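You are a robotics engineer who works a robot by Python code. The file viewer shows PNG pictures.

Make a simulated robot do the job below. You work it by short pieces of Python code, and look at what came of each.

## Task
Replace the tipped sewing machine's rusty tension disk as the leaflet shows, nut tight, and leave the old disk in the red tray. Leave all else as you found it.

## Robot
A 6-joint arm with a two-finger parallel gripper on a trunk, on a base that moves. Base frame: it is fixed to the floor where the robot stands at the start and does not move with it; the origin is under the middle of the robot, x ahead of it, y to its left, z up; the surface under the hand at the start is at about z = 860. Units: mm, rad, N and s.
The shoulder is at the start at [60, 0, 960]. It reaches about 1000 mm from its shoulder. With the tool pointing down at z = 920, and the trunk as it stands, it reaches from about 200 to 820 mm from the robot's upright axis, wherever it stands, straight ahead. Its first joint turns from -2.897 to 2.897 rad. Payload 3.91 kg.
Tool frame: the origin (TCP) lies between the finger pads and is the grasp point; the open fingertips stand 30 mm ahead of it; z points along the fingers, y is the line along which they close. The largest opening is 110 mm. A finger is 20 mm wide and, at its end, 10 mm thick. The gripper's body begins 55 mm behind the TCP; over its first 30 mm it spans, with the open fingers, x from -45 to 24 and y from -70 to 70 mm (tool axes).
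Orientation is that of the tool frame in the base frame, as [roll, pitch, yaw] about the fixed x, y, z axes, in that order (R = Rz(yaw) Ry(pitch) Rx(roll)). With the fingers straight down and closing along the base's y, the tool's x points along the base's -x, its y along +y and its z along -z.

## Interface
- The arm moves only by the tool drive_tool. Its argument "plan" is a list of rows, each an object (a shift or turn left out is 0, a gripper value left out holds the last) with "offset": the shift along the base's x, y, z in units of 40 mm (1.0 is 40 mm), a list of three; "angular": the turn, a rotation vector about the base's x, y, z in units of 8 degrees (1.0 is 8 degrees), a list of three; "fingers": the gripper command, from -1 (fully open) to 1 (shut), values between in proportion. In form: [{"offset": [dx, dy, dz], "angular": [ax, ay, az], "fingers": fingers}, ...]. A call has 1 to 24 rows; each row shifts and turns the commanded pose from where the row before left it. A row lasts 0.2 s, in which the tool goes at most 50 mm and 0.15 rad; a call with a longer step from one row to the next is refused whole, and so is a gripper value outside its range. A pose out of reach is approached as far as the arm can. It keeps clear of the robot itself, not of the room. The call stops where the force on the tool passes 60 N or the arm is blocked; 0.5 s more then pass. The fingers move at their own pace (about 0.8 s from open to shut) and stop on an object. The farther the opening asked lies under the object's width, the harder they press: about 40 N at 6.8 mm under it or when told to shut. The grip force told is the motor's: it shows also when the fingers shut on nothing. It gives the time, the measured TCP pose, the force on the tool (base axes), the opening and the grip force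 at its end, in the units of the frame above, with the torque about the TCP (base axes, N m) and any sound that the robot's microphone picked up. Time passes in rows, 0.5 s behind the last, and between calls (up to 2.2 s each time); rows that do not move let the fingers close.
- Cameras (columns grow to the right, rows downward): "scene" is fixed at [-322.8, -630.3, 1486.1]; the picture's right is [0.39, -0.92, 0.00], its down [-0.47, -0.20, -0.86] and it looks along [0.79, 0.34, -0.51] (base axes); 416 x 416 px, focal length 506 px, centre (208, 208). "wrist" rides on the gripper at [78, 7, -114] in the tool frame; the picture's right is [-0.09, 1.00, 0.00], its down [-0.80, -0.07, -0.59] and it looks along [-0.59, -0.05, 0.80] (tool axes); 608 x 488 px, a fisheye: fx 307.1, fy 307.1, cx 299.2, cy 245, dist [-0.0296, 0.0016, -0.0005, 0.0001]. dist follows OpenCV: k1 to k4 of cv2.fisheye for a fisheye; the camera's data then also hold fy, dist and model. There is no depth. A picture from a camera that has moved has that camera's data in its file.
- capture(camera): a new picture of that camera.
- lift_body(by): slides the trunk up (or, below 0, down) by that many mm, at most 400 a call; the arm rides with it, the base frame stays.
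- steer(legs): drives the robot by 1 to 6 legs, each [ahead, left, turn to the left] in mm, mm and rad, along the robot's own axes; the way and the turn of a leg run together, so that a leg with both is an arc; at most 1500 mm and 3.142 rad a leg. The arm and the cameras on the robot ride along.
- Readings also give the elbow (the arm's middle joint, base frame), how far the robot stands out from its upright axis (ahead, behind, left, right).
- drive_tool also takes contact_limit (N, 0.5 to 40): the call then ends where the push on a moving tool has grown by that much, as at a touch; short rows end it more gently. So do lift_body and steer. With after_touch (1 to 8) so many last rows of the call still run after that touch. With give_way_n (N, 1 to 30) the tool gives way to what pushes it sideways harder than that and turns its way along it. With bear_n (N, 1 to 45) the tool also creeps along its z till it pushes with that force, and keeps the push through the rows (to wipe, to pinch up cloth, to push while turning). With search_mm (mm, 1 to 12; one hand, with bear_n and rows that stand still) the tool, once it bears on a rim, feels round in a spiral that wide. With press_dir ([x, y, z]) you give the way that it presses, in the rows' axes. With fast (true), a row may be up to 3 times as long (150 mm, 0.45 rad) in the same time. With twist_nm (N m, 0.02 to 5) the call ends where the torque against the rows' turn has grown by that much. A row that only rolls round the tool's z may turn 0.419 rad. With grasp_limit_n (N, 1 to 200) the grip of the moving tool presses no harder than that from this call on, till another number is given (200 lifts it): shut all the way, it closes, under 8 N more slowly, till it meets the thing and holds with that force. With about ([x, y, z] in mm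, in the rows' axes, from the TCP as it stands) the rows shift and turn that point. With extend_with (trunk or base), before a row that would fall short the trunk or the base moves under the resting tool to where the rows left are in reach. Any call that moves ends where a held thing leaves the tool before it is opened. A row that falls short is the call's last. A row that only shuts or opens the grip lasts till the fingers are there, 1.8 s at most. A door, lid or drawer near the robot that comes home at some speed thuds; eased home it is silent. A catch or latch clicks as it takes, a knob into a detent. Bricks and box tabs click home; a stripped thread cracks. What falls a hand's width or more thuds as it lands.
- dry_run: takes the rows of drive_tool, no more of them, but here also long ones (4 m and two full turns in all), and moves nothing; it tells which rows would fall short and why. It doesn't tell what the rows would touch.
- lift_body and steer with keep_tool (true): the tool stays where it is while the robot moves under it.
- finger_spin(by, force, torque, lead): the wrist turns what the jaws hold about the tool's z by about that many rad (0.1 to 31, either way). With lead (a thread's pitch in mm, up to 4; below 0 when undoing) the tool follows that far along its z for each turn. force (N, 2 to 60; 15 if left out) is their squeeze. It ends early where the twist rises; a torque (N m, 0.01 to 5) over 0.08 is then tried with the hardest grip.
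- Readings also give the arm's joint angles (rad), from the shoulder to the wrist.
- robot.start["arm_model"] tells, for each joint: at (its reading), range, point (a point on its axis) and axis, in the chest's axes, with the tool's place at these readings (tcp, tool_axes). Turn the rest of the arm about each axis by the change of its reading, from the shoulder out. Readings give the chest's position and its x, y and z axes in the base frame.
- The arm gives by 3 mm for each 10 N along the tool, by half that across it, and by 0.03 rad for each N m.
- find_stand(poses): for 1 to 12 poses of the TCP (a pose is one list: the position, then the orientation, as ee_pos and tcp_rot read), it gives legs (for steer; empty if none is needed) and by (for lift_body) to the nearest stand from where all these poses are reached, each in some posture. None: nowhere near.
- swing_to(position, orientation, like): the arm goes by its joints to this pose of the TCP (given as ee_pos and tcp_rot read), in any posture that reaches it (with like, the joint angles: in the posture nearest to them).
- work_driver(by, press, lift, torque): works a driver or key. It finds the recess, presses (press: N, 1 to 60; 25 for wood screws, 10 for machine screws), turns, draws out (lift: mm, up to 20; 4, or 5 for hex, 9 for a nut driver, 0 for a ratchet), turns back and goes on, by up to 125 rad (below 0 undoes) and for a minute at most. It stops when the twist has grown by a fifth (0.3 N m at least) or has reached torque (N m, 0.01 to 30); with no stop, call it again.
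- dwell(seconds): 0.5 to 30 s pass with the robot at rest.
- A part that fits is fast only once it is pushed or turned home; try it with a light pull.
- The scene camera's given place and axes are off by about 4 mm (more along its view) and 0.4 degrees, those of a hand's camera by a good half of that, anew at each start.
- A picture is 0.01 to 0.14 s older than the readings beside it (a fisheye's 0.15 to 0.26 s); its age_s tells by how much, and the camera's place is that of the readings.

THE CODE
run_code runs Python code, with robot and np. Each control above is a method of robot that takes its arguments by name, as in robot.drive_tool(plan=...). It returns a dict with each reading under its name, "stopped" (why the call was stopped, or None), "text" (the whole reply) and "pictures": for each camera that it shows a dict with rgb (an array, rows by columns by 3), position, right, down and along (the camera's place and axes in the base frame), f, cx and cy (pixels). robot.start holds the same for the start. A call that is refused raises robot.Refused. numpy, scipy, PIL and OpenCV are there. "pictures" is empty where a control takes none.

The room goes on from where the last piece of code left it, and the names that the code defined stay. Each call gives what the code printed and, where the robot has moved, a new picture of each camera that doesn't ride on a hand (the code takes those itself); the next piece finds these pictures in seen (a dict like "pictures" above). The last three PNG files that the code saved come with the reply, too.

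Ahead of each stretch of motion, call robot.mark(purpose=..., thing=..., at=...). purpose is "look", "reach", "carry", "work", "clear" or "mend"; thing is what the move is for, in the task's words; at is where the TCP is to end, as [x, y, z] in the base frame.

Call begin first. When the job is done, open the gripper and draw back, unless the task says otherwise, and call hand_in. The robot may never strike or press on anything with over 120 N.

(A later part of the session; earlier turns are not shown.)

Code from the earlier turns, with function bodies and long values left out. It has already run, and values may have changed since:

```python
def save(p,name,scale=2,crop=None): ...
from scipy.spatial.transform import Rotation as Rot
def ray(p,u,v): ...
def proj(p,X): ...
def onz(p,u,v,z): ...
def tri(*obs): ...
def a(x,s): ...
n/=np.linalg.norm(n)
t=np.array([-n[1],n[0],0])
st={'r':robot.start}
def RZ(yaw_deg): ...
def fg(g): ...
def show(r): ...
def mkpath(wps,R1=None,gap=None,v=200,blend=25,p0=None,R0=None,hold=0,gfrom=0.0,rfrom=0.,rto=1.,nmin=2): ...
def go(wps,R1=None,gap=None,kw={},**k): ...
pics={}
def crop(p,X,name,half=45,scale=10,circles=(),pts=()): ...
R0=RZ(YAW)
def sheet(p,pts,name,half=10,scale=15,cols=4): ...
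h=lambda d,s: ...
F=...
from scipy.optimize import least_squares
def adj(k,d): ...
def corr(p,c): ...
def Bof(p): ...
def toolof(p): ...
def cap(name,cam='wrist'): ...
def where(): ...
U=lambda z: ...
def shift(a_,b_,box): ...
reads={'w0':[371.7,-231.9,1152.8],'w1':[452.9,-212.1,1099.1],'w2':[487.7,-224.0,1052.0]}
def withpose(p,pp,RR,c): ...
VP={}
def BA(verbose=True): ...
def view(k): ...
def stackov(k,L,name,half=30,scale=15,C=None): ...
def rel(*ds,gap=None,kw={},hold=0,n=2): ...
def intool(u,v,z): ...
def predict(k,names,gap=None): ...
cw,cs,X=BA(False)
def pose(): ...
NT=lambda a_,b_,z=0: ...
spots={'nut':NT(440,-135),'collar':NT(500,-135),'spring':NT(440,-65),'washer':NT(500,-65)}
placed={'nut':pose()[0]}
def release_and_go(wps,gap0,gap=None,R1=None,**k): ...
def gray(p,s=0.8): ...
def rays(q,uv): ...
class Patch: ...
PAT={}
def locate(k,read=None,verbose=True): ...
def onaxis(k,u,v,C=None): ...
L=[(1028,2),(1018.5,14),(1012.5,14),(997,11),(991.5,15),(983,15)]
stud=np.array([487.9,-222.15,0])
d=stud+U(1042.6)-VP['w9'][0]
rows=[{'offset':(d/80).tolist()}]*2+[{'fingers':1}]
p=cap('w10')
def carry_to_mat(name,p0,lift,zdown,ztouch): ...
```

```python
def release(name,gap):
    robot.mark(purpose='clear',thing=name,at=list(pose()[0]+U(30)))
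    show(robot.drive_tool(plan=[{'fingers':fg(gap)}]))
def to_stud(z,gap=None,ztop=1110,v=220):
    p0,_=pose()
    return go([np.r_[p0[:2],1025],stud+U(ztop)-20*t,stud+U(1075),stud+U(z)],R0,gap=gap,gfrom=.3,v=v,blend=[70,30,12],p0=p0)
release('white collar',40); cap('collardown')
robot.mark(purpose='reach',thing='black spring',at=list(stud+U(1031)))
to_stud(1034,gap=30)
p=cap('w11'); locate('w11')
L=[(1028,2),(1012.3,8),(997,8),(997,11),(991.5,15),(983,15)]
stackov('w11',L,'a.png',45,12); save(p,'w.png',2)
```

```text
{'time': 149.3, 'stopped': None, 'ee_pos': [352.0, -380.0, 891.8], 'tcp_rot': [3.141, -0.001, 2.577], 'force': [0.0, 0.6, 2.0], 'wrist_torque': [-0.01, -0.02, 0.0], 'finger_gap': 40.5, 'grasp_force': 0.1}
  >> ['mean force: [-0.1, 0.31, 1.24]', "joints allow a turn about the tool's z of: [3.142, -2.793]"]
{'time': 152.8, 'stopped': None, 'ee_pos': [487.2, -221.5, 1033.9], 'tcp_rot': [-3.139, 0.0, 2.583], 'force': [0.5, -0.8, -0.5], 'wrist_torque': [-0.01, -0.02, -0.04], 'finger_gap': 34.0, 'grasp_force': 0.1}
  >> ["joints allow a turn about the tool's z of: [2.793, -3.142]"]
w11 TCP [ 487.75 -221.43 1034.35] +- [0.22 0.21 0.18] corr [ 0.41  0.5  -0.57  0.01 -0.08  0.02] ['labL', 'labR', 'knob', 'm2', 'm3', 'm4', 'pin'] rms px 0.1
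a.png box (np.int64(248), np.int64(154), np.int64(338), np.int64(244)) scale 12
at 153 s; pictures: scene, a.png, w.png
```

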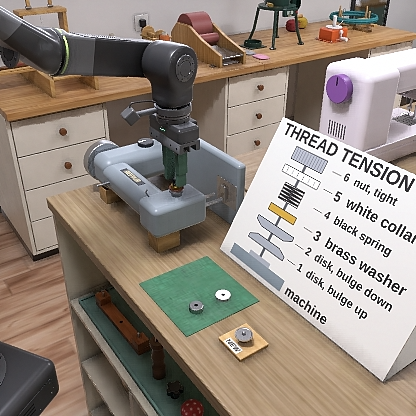

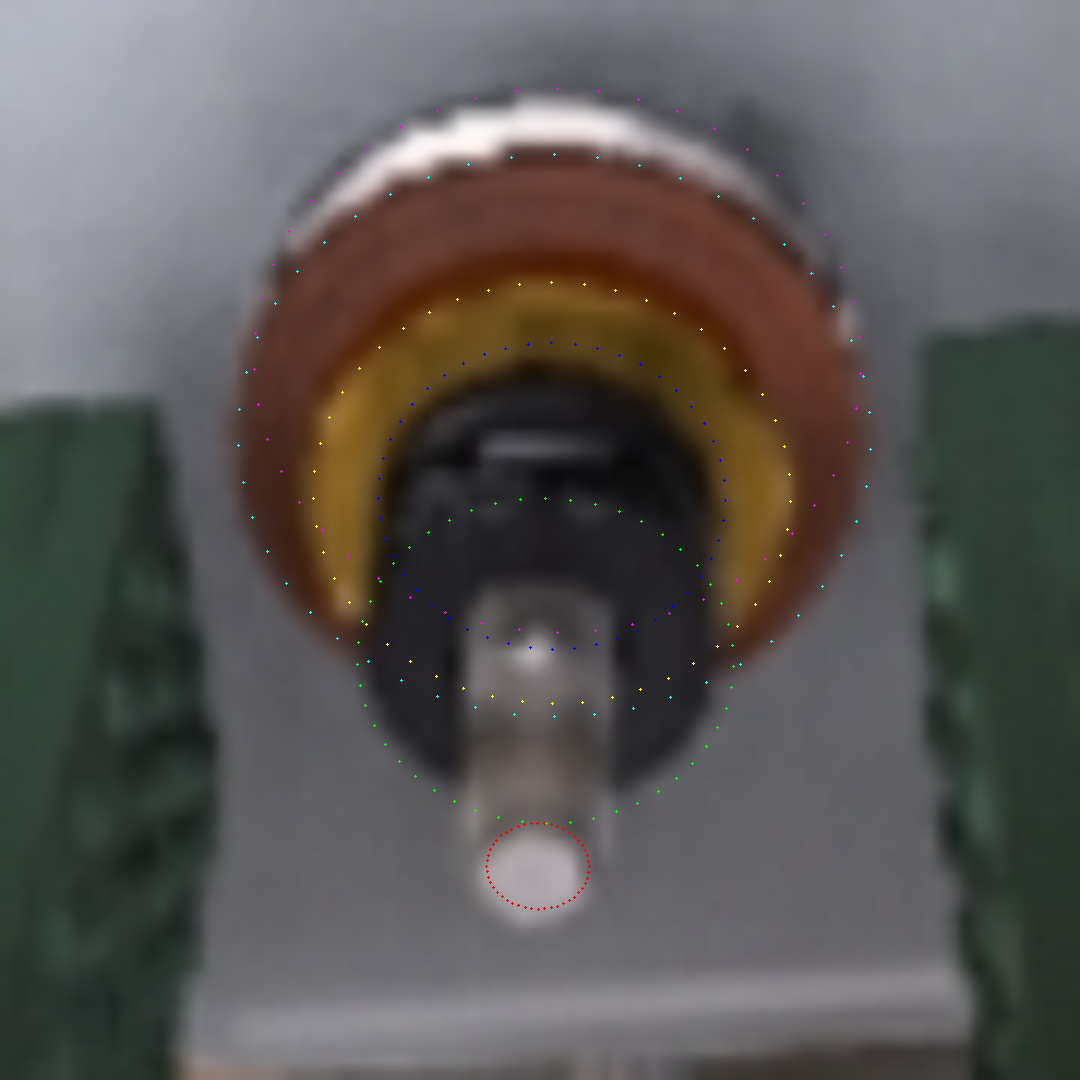

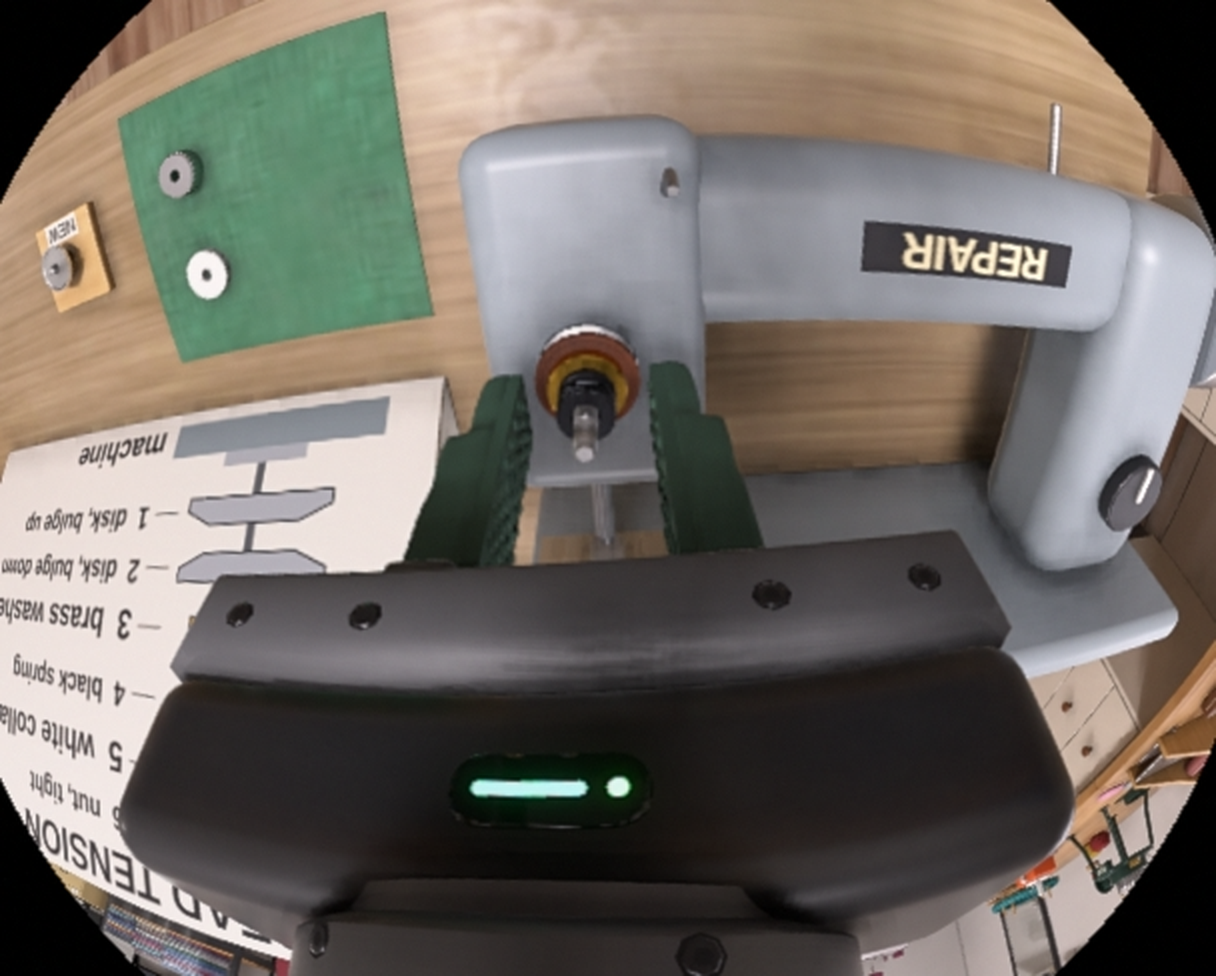

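```python
def grip_at(k,P,lim=12):
    d=P-VP[k][0]; N=max(2,int(np.ceil(np.linalg.norm(d)/5)))
    return show(robot.drive_tool(plan=[{'offset':(d/40/N).tolist()}]*N+[{'fingers':1}],grasp_limit_n=lim))
grip_at('w11',stud+U(1030.8))
p=cap('w12'); locate('w12'); save(p,'a.png',7,(230,130,370,270))
```

```text
{'time': 154.7, 'stopped': None, 'ee_pos': [488.0, -222.0, 1031.8], 'tcp_rot': [-3.139, -0.002, 2.583], 'force': [0.4, -0.3, 1.9], 'wrist_torque': [0.0, -0.04, 0.0], 'finger_gap': 15.4, 'grasp_force': 9.3}
  >> ["joints allow a turn about the tool's z of: [2.793, -3.142]"]
w12 TCP [ 487.95 -222.53 1031.07] +- [0.2  0.21 0.18] corr [-0.52  0.39 -0.77  0.04 -0.05  0.07] ['labL', 'labR', 'knob', 'm2', 'm3', 'm4', 'pin'] rms px 0.12
at 155 s; pictures: scene, a.png
```

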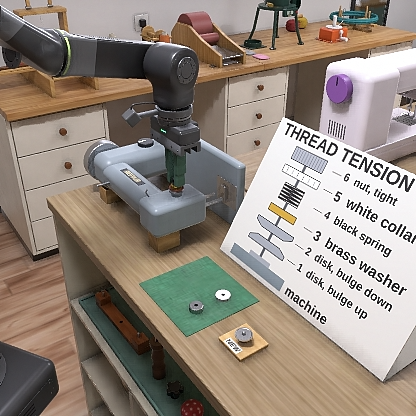

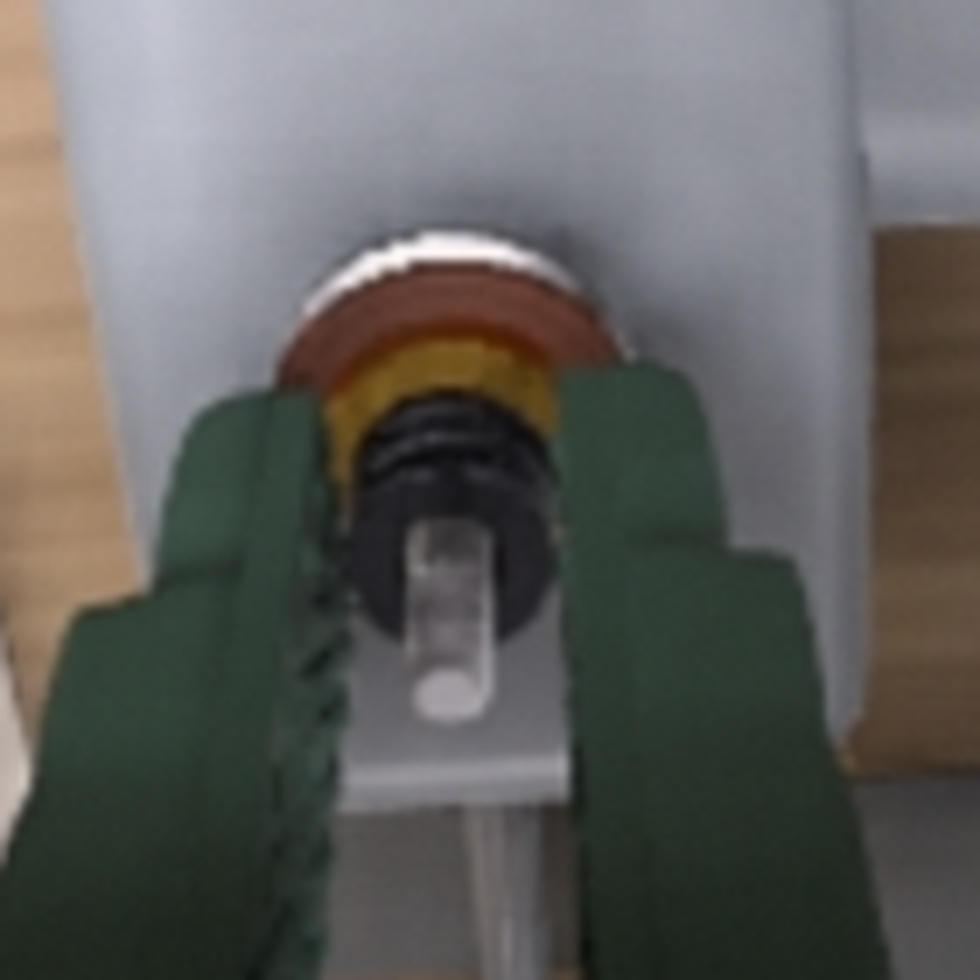

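```python
robot.mark(purpose='carry',thing='black spring',at=list(spots['spring']+U(895)))
carry_to_mat('spring',VP['w12'][0],60,901,895)
save(pics['spring_touch'],'a.png',7,(230,130,370,270))
```

```text
{'time': 157.3, 'stopped': None, 'ee_pos': [337.8, -288.2, 901.0], 'tcp_rot': [3.137, 0.002, 2.583], 'force': [-0.4, -1.0, -0.8], 'wrist_torque': [0.06, 0.0, 0.01], 'finger_gap': 15.3, 'grasp_force': 9.4}
  >> ["joints allow a turn about the tool's z of: [2.967, -2.793]"]
{'time': 158.7, 'stopped': "stopped in row 5: the force on the tool changed by as much as was asked; the commanded pose now lies on the row's line, as far along as the tool got", 'ee_pos': [340.4, -288.2, 895.1], 'tcp_rot': [3.137, 0.002, 2.583], 'force': [-0.2, -0.7, -0.4], 'wrist_torque': [0.03, 0.03, -0.01], 'finger_gap': 15.3, 'grasp_force': 9.4}
  >> ["joints allow a turn about the tool's z of: [2.967, -2.793]", "stopped in row 5: the force on the tool changed by as much as was asked; the commanded pose now lies on the row's line, as far along as the tool got"]
placed [ 339.502 -288.333  894.933]
at 159 s; pictures: scene, a.png
```

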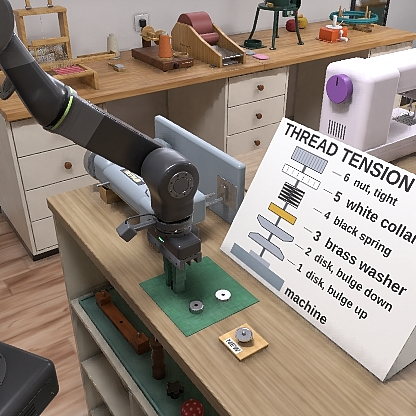

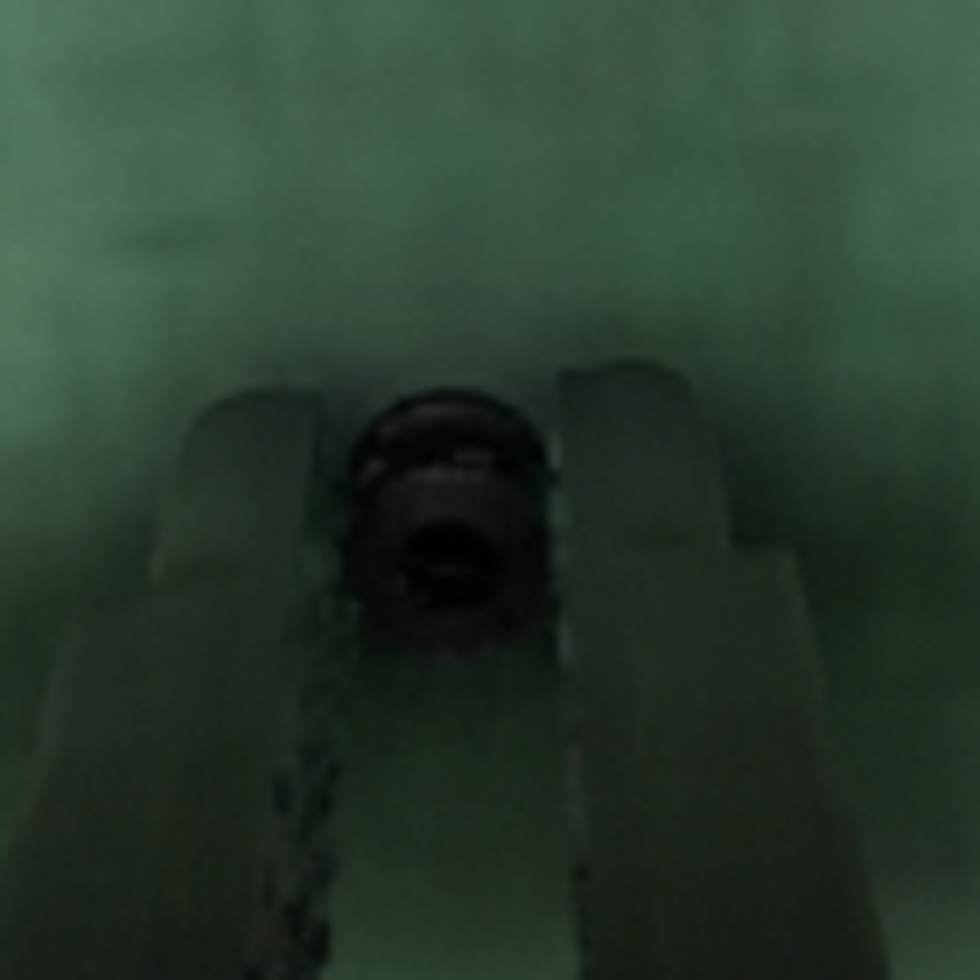

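```python
release('black spring',34); cap('springdown')
robot.mark(purpose='reach',thing='brass washer',at=list(stud+U(1023)))
to_stud(1027)
p=cap('w13'); locate('w13')
L=[(1028.4,2),(997.4,11),(992.4,11),(992.4,15),(983,15)]
stackov('w13',L,'a.png',45,12); save(p,'w.png',2)
```

```text
{'time': 159.5, 'stopped': None, 'ee_pos': [340.5, -288.0, 895.3], 'tcp_rot': [3.137, 0.0, 2.583], 'force': [0.7, -0.6, 0.4], 'wrist_torque': [-0.02, 0.02, 0.01], 'finger_gap': 34.4, 'grasp_force': 0.0}
  >> ['mean force: [0.04, -0.51, 0.08]', "joints allow a turn about the tool's z of: [2.967, -2.793]"]
{'time': 162.3, 'stopped': None, 'ee_pos': [488.1, -223.5, 1028.3], 'tcp_rot': [3.137, 0.0, 2.583], 'force': [0.4, 0.4, 0.7], 'wrist_torque': [0.01, -0.02, 0.0], 'finger_gap': 34.4, 'grasp_force': 0.1}
  >> ["joints allow a turn about the tool's z of: [2.793, -3.142]"]
w13 TCP [ 487.95 -223.07 1028.01] +- [0.2  0.26 0.18] corr [-0.21  0.68 -0.54  0.11 -0.03 -0.05] ['labL', 'labR', 'knob', 'm2', 'm3', 'm4', 'pin'] rms px 0.12
a.png box (np.int64(250), np.int64(155), np.int64(340), np.int64(245)) scale 12
at 162 s; pictures: scene, a.png, w.png
```

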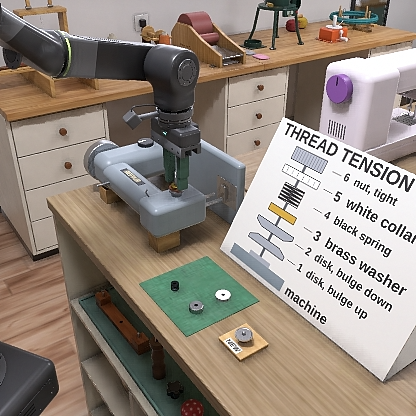

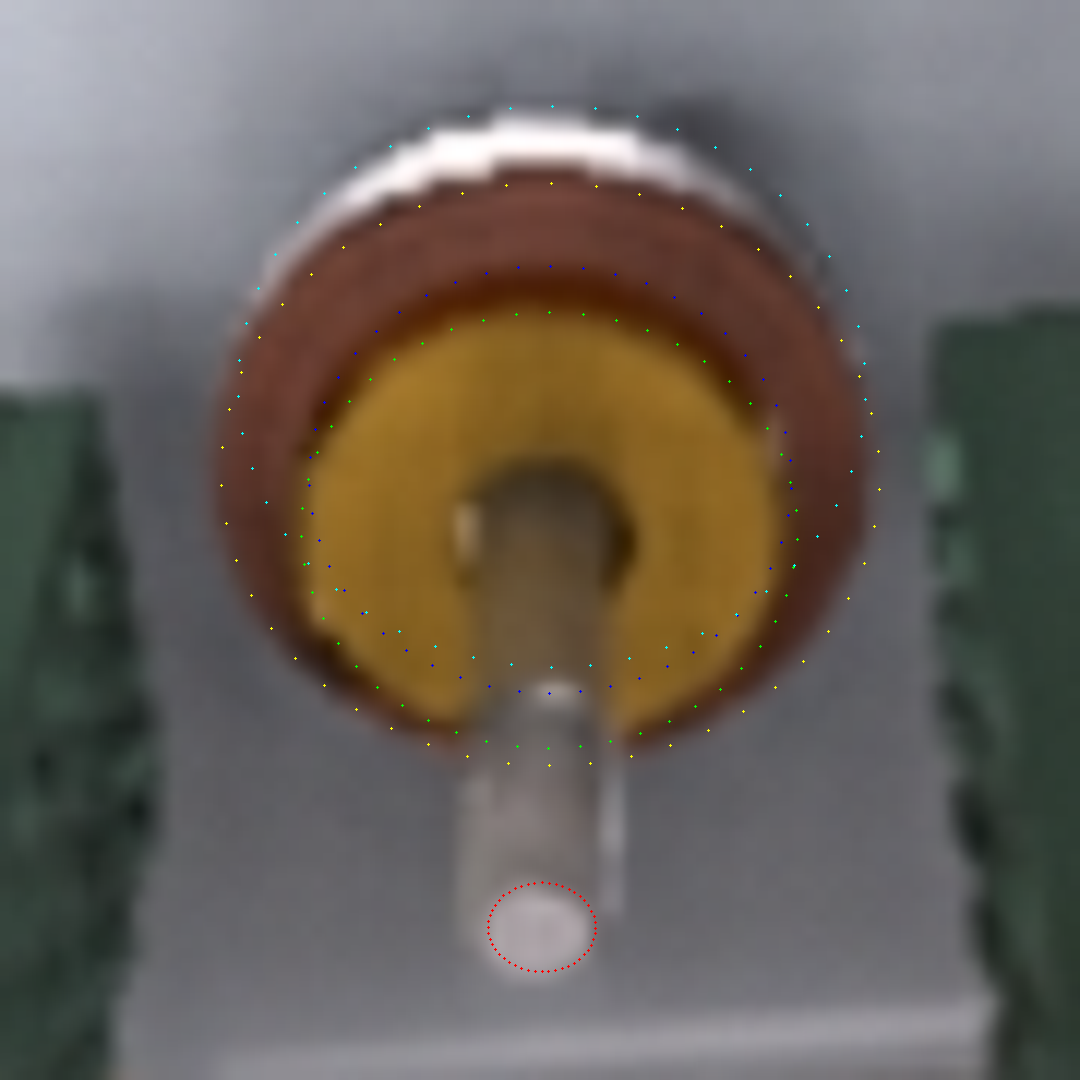

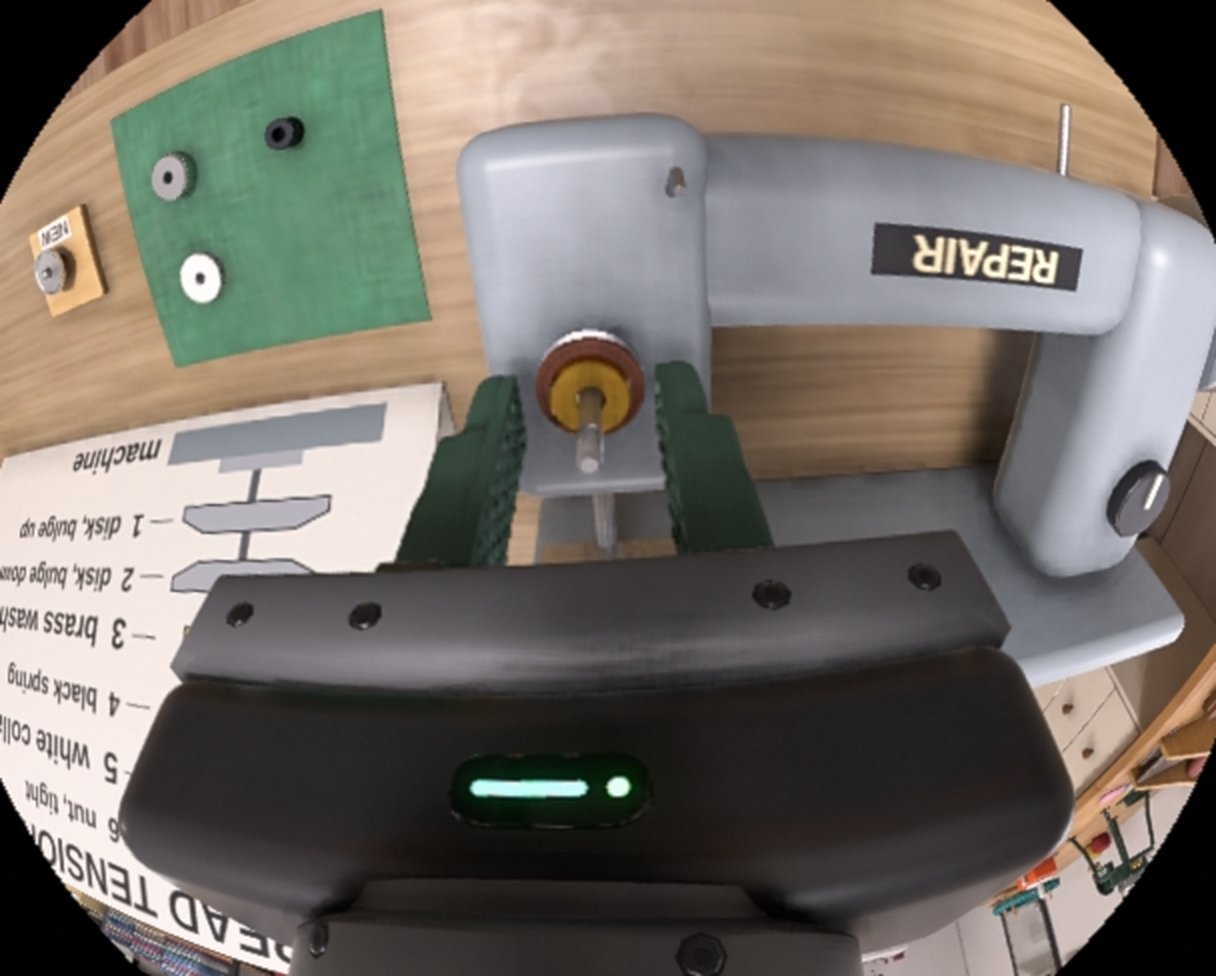

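```python
grip_at('w13',stud+U(1023.4))
p=cap('w14'); locate('w14'); save(p,'a.png',7,(230,130,370,270))
```

```text
{'time': 164.3, 'stopped': None, 'ee_pos': [488.3, -220.5, 1021.2], 'tcp_rot': [3.136, -0.002, 2.584], 'force': [-0.8, -0.8, -0.4], 'wrist_torque': [-0.02, 0.03, 0.01], 'finger_gap': 21.4, 'grasp_force': 8.6}
  >> ["joints allow a turn about the tool's z of: [2.793, -3.142]"]
w14 TCP [ 487.67 -222.13 1022.33] +- [0.21 0.2  0.18] corr [-0.76 -0.92  0.34  0.01 -0.07  0.1 ] ['labL', 'labR', 'knob', 'm2', 'm3', 'm4', 'pin'] rms px 0.15
at 164 s; pictures: scene, a.png
```

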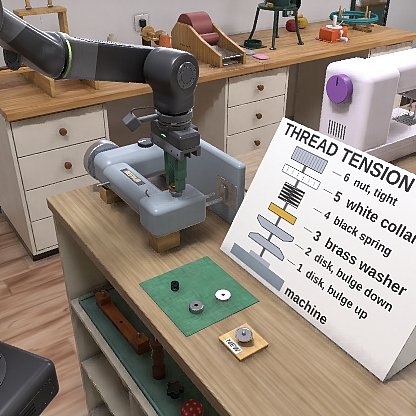

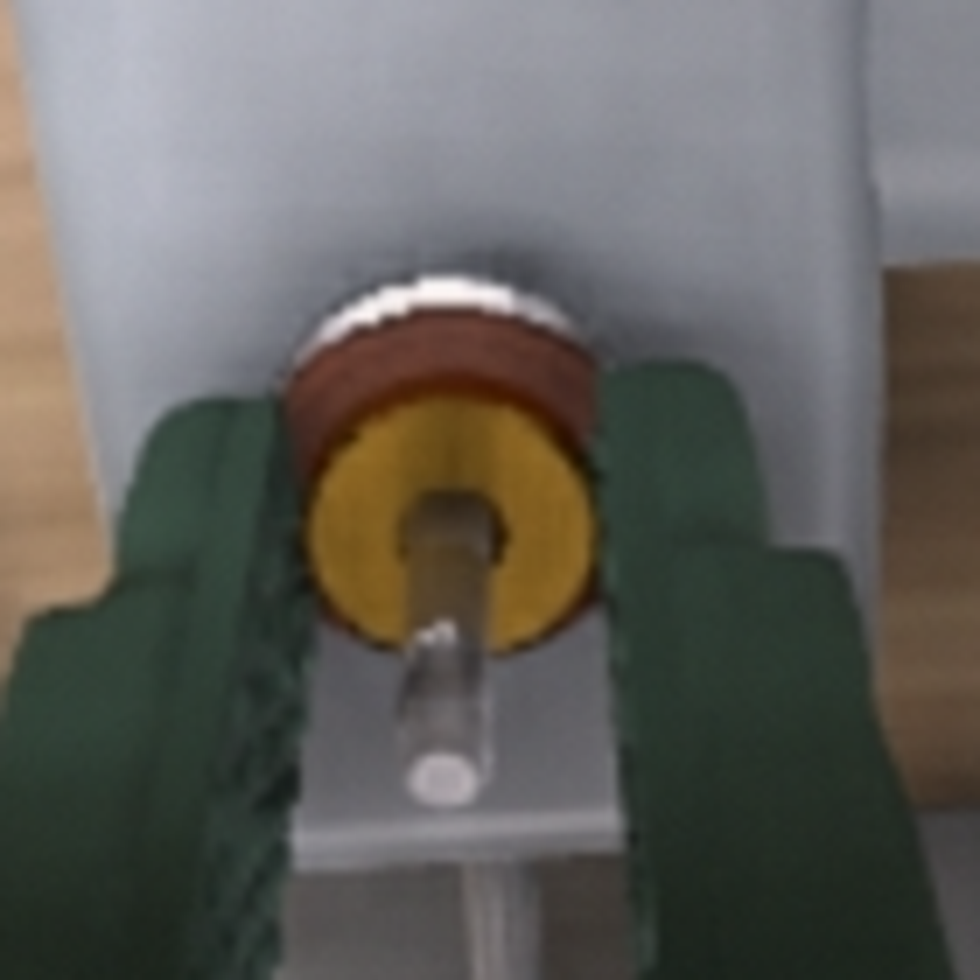

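```python
robot.mark(purpose='carry',thing='brass washer',at=list(spots['washer']+U(892)))
carry_to_mat('washer',VP['w14'][0],66,898,892)
save(pics['washer_touch'],'a.png',7,(230,130,370,270)); save(pics['washer_touch'],'w.png',2)
```

```text
{'time': 166.9, 'stopped': None, 'ee_pos': [389.7, -316.0, 895.5], 'tcp_rot': [3.141, 0.002, 2.583], 'force': [0.4, -0.2, 0.8], 'wrist_torque': [-0.03, 0.01, 0.0], 'finger_gap': 21.4, 'grasp_force': 8.1}
  >> ["joints allow a turn about the tool's z of: [2.967, -2.793]"]
{'time': 168.3, 'stopped': "stopped in row 5: the force on the tool changed by as much as was asked; the commanded pose now lies on the row's line, as far along as the tool got", 'ee_pos': [390.7, -318.5, 892.8], 'tcp_rot': [3.141, 0.002, 2.583], 'force': [-0.3, 0.3, -0.7], 'wrist_torque': [-0.03, 0.01, 0.02], 'finger_gap': 21.4, 'grasp_force': 8.3}
  >> ["joints allow a turn about the tool's z of: [2.967, -2.793]", "stopped in row 5: the force on the tool changed by as much as was asked; the commanded pose now lies on the row's line, as far along as the tool got"]
placed [ 390.388 -318.481  892.862]
at 168 s; pictures: scene, a.png, w.png
```

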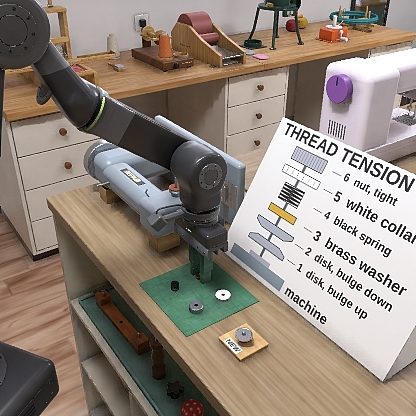

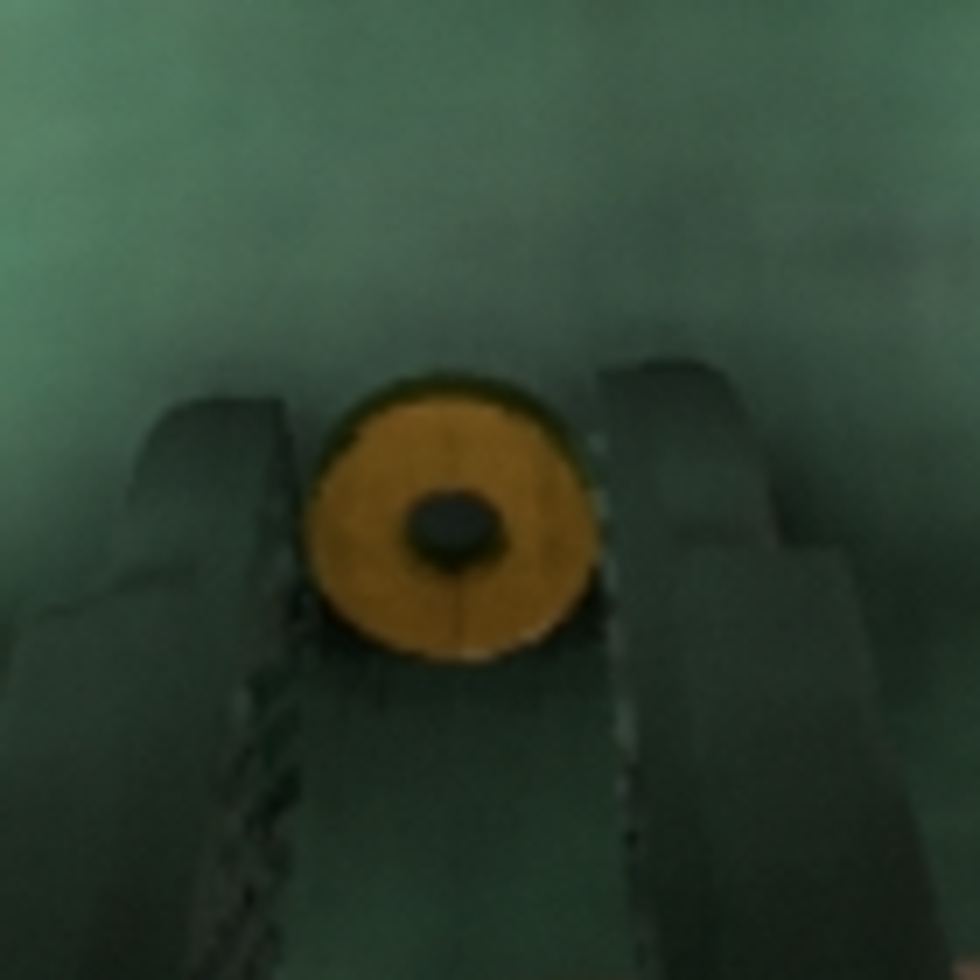

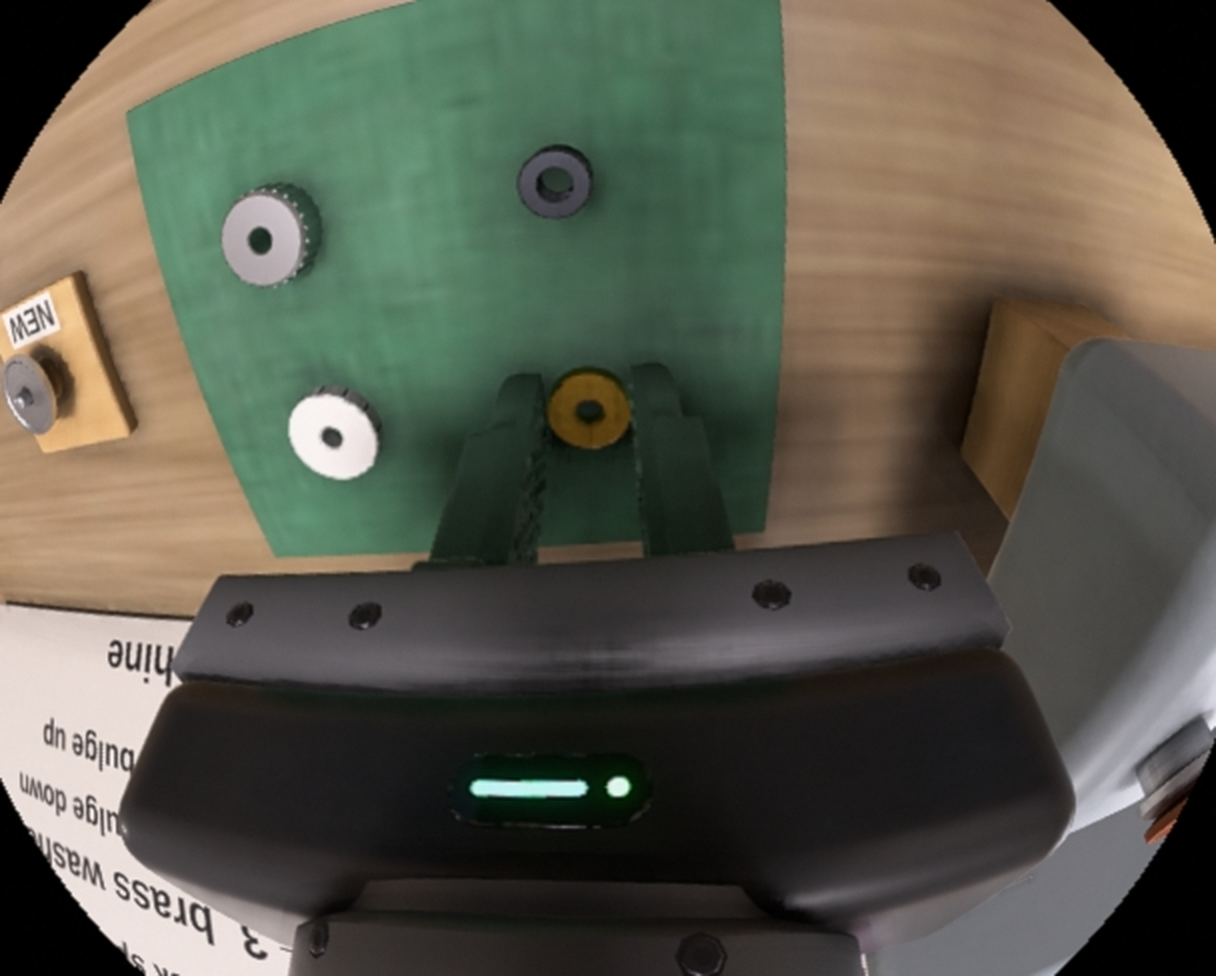

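```python
release('brass washer',42); cap('washerdown')
robot.mark(purpose='reach',thing='rusty tension disk',at=list(stud+U(1017)))
to_stud(1022)
p=cap('w15'); locate('w15')
L=[(1028.4,2),(991.3,15),(988.8,15),(983.5,15),(981.3,15)]
stackov('w15',L,'a.png',45,12)
save(pics['w7'],'b.png',8,(0,300,100,420)); save(pics['w1'],'c.png',8,(0,190,100,310))
```

```text
{'time': 168.9, 'stopped': None, 'ee_pos': [389.0, -318.1, 891.8], 'tcp_rot': [3.141, 0.0, 2.583], 'force': [0.7, 0.1, -0.2], 'wrist_torque': [-0.04, 0.0, 0.0], 'finger_gap': 42.5, 'grasp_force': 0.1}
  >> ['mean force: [-0.36, 0.27, -0.04]', "joints allow a turn about the tool's z of: [2.967, -2.793]"]
{'time': 171.5, 'stopped': None, 'ee_pos': [487.3, -221.2, 1020.5], 'tcp_rot': [3.141, 0.0, 2.583], 'force': [-0.3, 0.3, -0.3], 'wrist_torque': [-0.01, -0.02, -0.01], 'finger_gap': 42.5, 'grasp_force': 0.1}
  >> ["joints allow a turn about the tool's z of: [2.793, -3.142]"]
w15 TCP [ 488.21 -222.83 1020.82] +- [0.19 0.21 0.17] corr [ 0.3  -1.64  0.48 -0.01 -0.02 -0.01] ['labL', 'labR', 'knob', 'm2', 'm3', 'm4', 'pin'] rms px 0.11
a.png box (np.int64(250), np.int64(158), np.int64(340), np.int64(248)) scale 12
at 172 s; pictures: scene, a.png, b.png, c.png
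```

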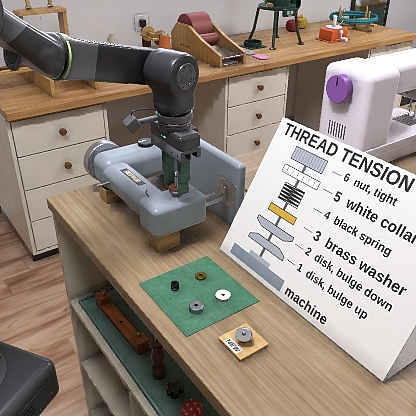

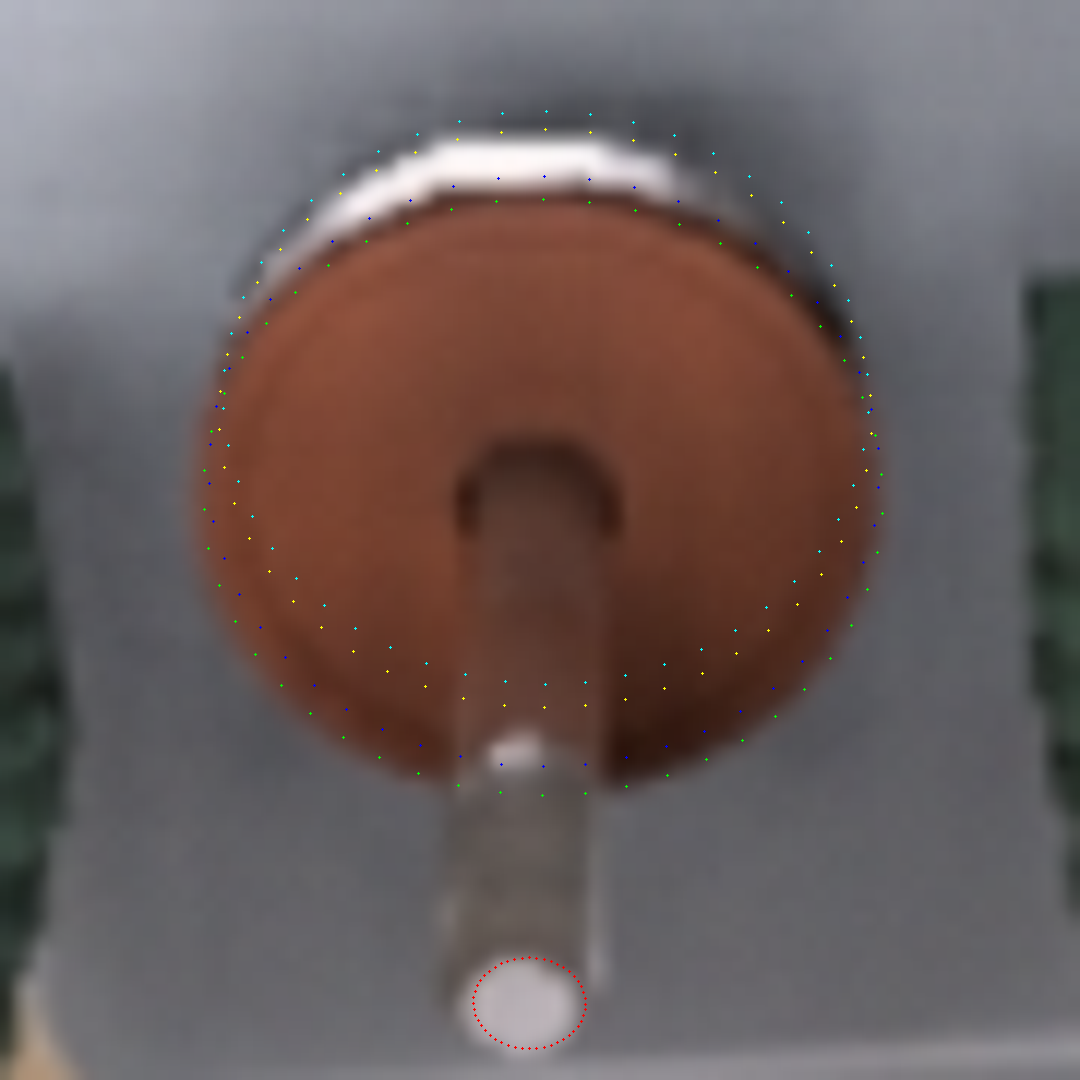

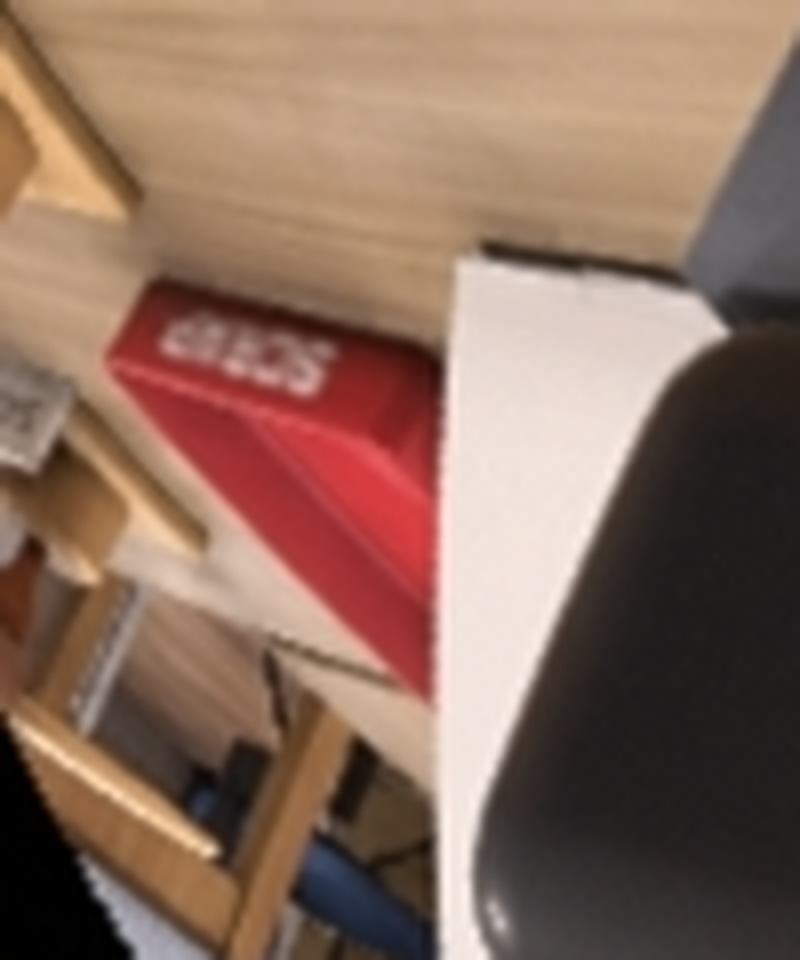

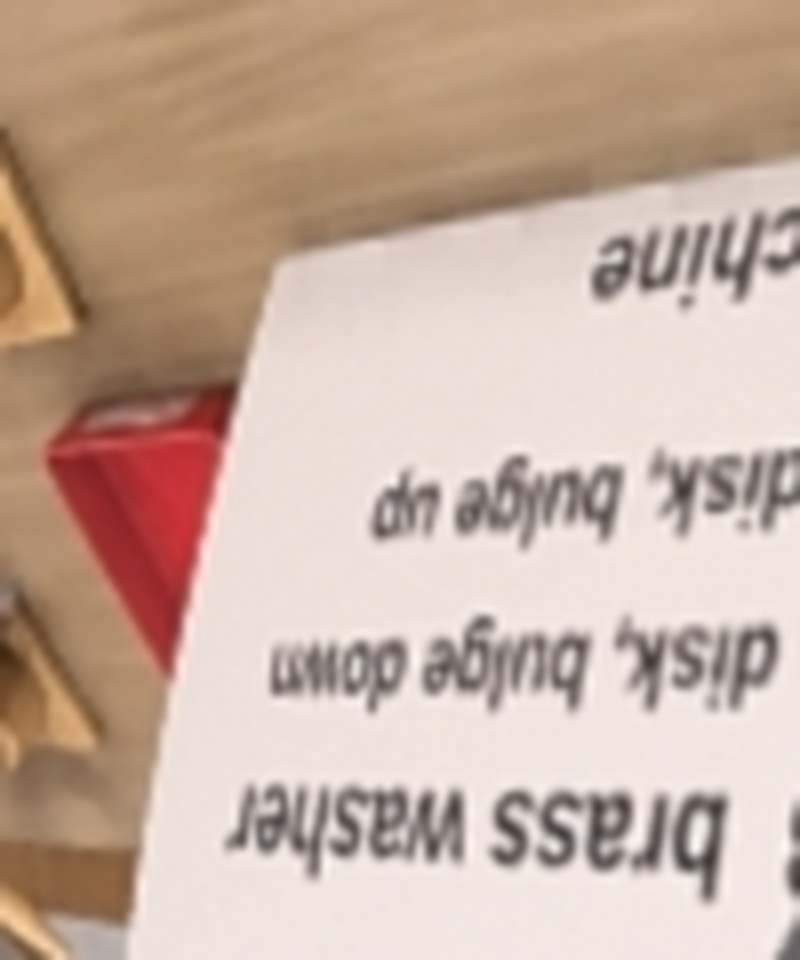

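```python
adj('w7',dict(m1=(28,46),m4=(46,-30),new=(-22,-20),leafr=(-35,-36)))
F['w7']['t1']=(a(106,8),300+a(360,8)); F['w1']['t1']=(a(47,8),190+a(455,8))
F['w7']['t1b']=(a(158,8),300+a(280,8)); F['w1']['t1b']=(a(90,8),190+a(403,8))
F['w7']['t2']=(a(385,8),300+a(450,8)); F['w1']['t2']=(a(222,8),190+a(435,8))
VP0=dict(VP); cw0=cw.copy(); X0_=dict(X)
cw2,cs2,X2=BA(True); VP2=dict(VP); VP.update(VP0)
for k in('t1','t1b','t2','leafr','new'): print(k,X2[k],'n,t',X2[k]@n,X2[k]@t)
q=withpose(pics['w7'],*VP2['w7'],cw2); P=onz(q,a(430,8),300+a(700,8),X2['t1'][2]); print('rim further back',P,P@n,P@t)
for uv in((135,195),(205,545),(80,400),(0,10)):
    P=onz(q,a(uv[0],8),300+a(uv[1],8),860); print('wood',P,P@n,P@t)
```

```text
cw [ 2.386  0.637  0.215 -0.162 -0.004 -0.028] [0.318 0.6   0.75  0.122 0.107 0.091] 
cs [-1.433 -0.378  0.445 -0.471  0.363 -0.07 ] xt,zt,yt [ 9.813 30.006  0.99 ] cost 28.81444535363555
corner [531.7 161.9 857.6] [1.6 2.5 2.6] {'w0': [0.2, -0.1], 'w1': [-0.0, 0.1], 's': [0.1, -0.0]}
leafl [ 487.7 -319.7  865.8] [0.6 0.6 1.4] {'w0': [0.1, -0.1], 's': [0.1, 0.2], 'w5': [-0.0, 0.1], 'w4': [-0.0, 0.3]}
leafr [ 262.6 -674.2  865.6] [1.1 1.6 1.4] {'w0': [-0.2, -0.1], 'w1': [0.1, 0.2], 's': [-0.1, 0.0], 'w2': [0.3, -0.3], 'w4': [0.1, -0.0], 'w7': [-0.2, 0.2]}
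m1 [ 325.7 -216.3  861.4] [0.6 0.5 1.2] {'w0': [0.0, -0.0], 'w1': [0.1, 0.2], 's': [-0.2, -0.3], 'w2': [0.0, -0.0], 'w5': [0.3, 0.1], 'w4': [-0.1, 0.2], 'w7': [0.1, -0.1]}
m2 [ 460.5 -302.   861.7] [0.6 0.6 1.2] {'w0': [-0.1, 0.1], 'w1': [0.2, -0.2], 's': [0.7, 0.1], 'w2': [-0.1, -0.1], 'w5': [0.1, -0.3], 'w4': [0.3, -0.2]}
m3 [ 369.4 -445.3  861.5] [0.7 0.9 1.2] {'w0': [0.1, 0.2], 'w1': [-0.1, -0.4], 's': [0.2, -0.2], 'w2': [-0.2, 0.2], 'w5': [-0.2, 0.0], 'w4': [-0.2, -0.1]}
m4 [ 234.8 -359.3  861.6] [0.8 0.7 1.2] {'w0': [0.1, 0.1], 'w1': [0.3, -0.2], 's': [-0.2, 0.1], 'w2': [0.1, 0.2], 'w5': [-0.2, 0.2], 'w4': [0.2, -0.1], 'w7': [-0.4, 0.1]}
new [ 259.2 -451.5  882.1] [0.8 0.9 1.2] {'w0': [-0.2, -0.1], 'w1': [-0.1, 0.3], 's': [0.0, -0.1], 'w2': [-0.3, 0.0], 'w5': [0.0, -0.1], 'w4': [-0.2, -0.0], 'w7': [0.5, -0.2]}
nut [ 487.8 -222.1 1031. ] [0.7 0.5 1.2] {'w0': [0.1, -0.1], 'w1': [-0.1, 0.1], 's': [-0.1, 0.1], 'w2': [0.1, 0.0]}
pin [507.7 -13.6 941.9] [1.  1.3 1.9] {'w0': [-0.3, 0.4], 'w1': [-0.1, -0.3], 's': [-0.1, 0.1], 'w2': [0.2, 0.1], 'w4': [-0.0, -0.0]}
t1 [ 217.5 -809.7  881.4] [1.6 4.3 2.1] {'w1': [-0.1, 0.0], 'w7': [0.0, -0.0]}
t1b [ 218.8 -803.1  862.1] [1.6 4.4 2.2] {'w1': [0.2, -0.0], 'w7': [-0.1, 0.0]}
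t2 [ 270.9 -726.8  882.8] [1.3 3.3 1.9] {'w1': [-0.5, 0.0], 'w7': [0.2, -0.1]}
{('w0', 'fl'): [-0.1, 0.0], ('w0', 'fr'): [0.0, -0.0], ('w1', 'fl'): [-0.0, -0.0], ('w1', 'fr'): [-0.2, -0.0], ('w2', 'fl'): [0.2, -0.2], ('w2', 'fr'): [0.1, 0.2]}
w0 [ 372.4 -232.1 1153.4] cam [ 372.9 -232.7 1153.6] read [371.7, -231.9, 1152.8] rot [-0.05  0.   -0.05]
w1 [ 452.7 -211.7 1098.2] cam [ 452.7 -211.1 1098.4] read [452.9, -212.1, 1099.1] rot [-0.01 -0.01 -0.01]
w2 [ 488.  -224.4 1053.1] cam [ 486.6 -225.9 1050.9] read [487.7, -224.0, 1052.0] rot [ 0.04  0.02 -0.05]
w5 [ 487.2 -222.  1056.7] cam [ 487.8 -222.5 1057.8] read [487.4, -221.7, 1056.6] rot [0.07 0.01 0.01]
w4 [ 488.3 -222.3 1051.6] cam [ 488.4 -223.8 1051.9] read [488.6, -221.5, 1051.7] rot [ 0.01 -0.02 -0.01]
w7 [ 300.6 -348.9  903.2] cam [ 300.9 -349.   903.6] read [300.5, -348.5, 903.2] rot [0.02 0.01 0.78]
t1 [ 217.457 -809.719  881.429] n,t 612.9485187839501 -572.0368373893041
t1b [ 218.816 -803.086  862.139] n,t 610.5923063031706 -565.6895594243313
t2 [ 270.915 -726.828  882.793] n,t 614.4533255982801 -473.414687608045
leafr [ 262.604 -674.23   865.616] n,t 579.5707630306813 -433.1793087279714
new [ 259.17  -451.479  882.102] n,t 458.79931514296027 -245.97934818762135
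rim further back [ 314.943 -876.477  881.429] 730.9922557499433 -577.10552630619
wood [ 207.881 -775.94   860.   ] 586.949864852078 -548.4403433249485
wood [ 256.186 -979.076  860.   ] 735.4195044768835 -695.254977738597
wood [ 210.606 -940.21   860.   ] 676.177460829474 -686.3914291382564
wood [ 169.602 -750.713  860.   ] 541.1205679907857 -547.2872536050793
at 172 s; pictures: none, as the robot has not moved
```

```python
grip_at('w15',stud+U(1016.8))
p=cap('w16'); locate('w16'); save(p,'a.png',7,(230,130,370,270))
def RT(yaw,tilt): return Rot.from_euler('z',yaw,degrees=True)*Rot.from_euler('y',-tilt,degrees=True)*Rot.from_matrix(np.diag([-1.,1,-1]))
def dry(P,R):
    p0,Rn=pose(); return robot.dry_run(plan=[{'offset':((P-p0)/40).tolist(),'angular':((R*Rn.inv()).as_rotvec()/np.radians(8)).tolist()}])['text']
for tilt in(0,10,15,20,25):
    R=RT(-72,tilt); tip=NT(655,-522,866); P=tip-R.apply([0,0,30]); print(tilt,P.round(),R.apply([0,0,1]),dry(P,R))
```

```text
{'time': 173.2, 'stopped': None, 'ee_pos': [488.4, -220.8, 1018.2], 'tcp_rot': [-3.139, -0.006, 2.584], 'force': [-1.3, -1.3, 0.0], 'wrist_torque': [-0.02, -0.01, -0.01], 'finger_gap': 29.5, 'grasp_force': 8.2}
  >> ["joints allow a turn about the tool's z of: [2.793, -3.142]"]
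w16 TCP [ 488.38 -222.08 1017.4 ] +- [0.21 0.22 0.21] corr [ 0.1  -0.71 -1.09 -0.04 -0.02  0.06] ['labL', 'labR', 'm2', 'm3', 'm4', 'pin'] rms px 0.14
0 [ 280. -790.  896.] [ 0.  0. -1.] would fall short: row 1 (row 1: joint 3 at its end (1 is at the shoulder); short by 53.0 mm and 0.052 rad; no clear posture reaches the last pose from here; it does with the base 0.0 mm ahead and -100.0 to the left; it does with the tool turned by [-0.506, -0.157, 0.0] rad about the base axes; with extend_with the robot looks for a place from which the rows are in reach)
10 [ 278. -785.  896.] [ 0.054 -0.165 -0.985] every row is in reach
15 [ 277. -782.  895.] [ 0.08  -0.246 -0.966] every row is in reach
20 [ 276. -780.  894.] [ 0.106 -0.325 -0.94 ] every row is in reach
25 [ 276. -777.  893.] [ 0.131 -0.402 -0.906] every row is in reach
at 173 s; pictures: scene, a.png
```

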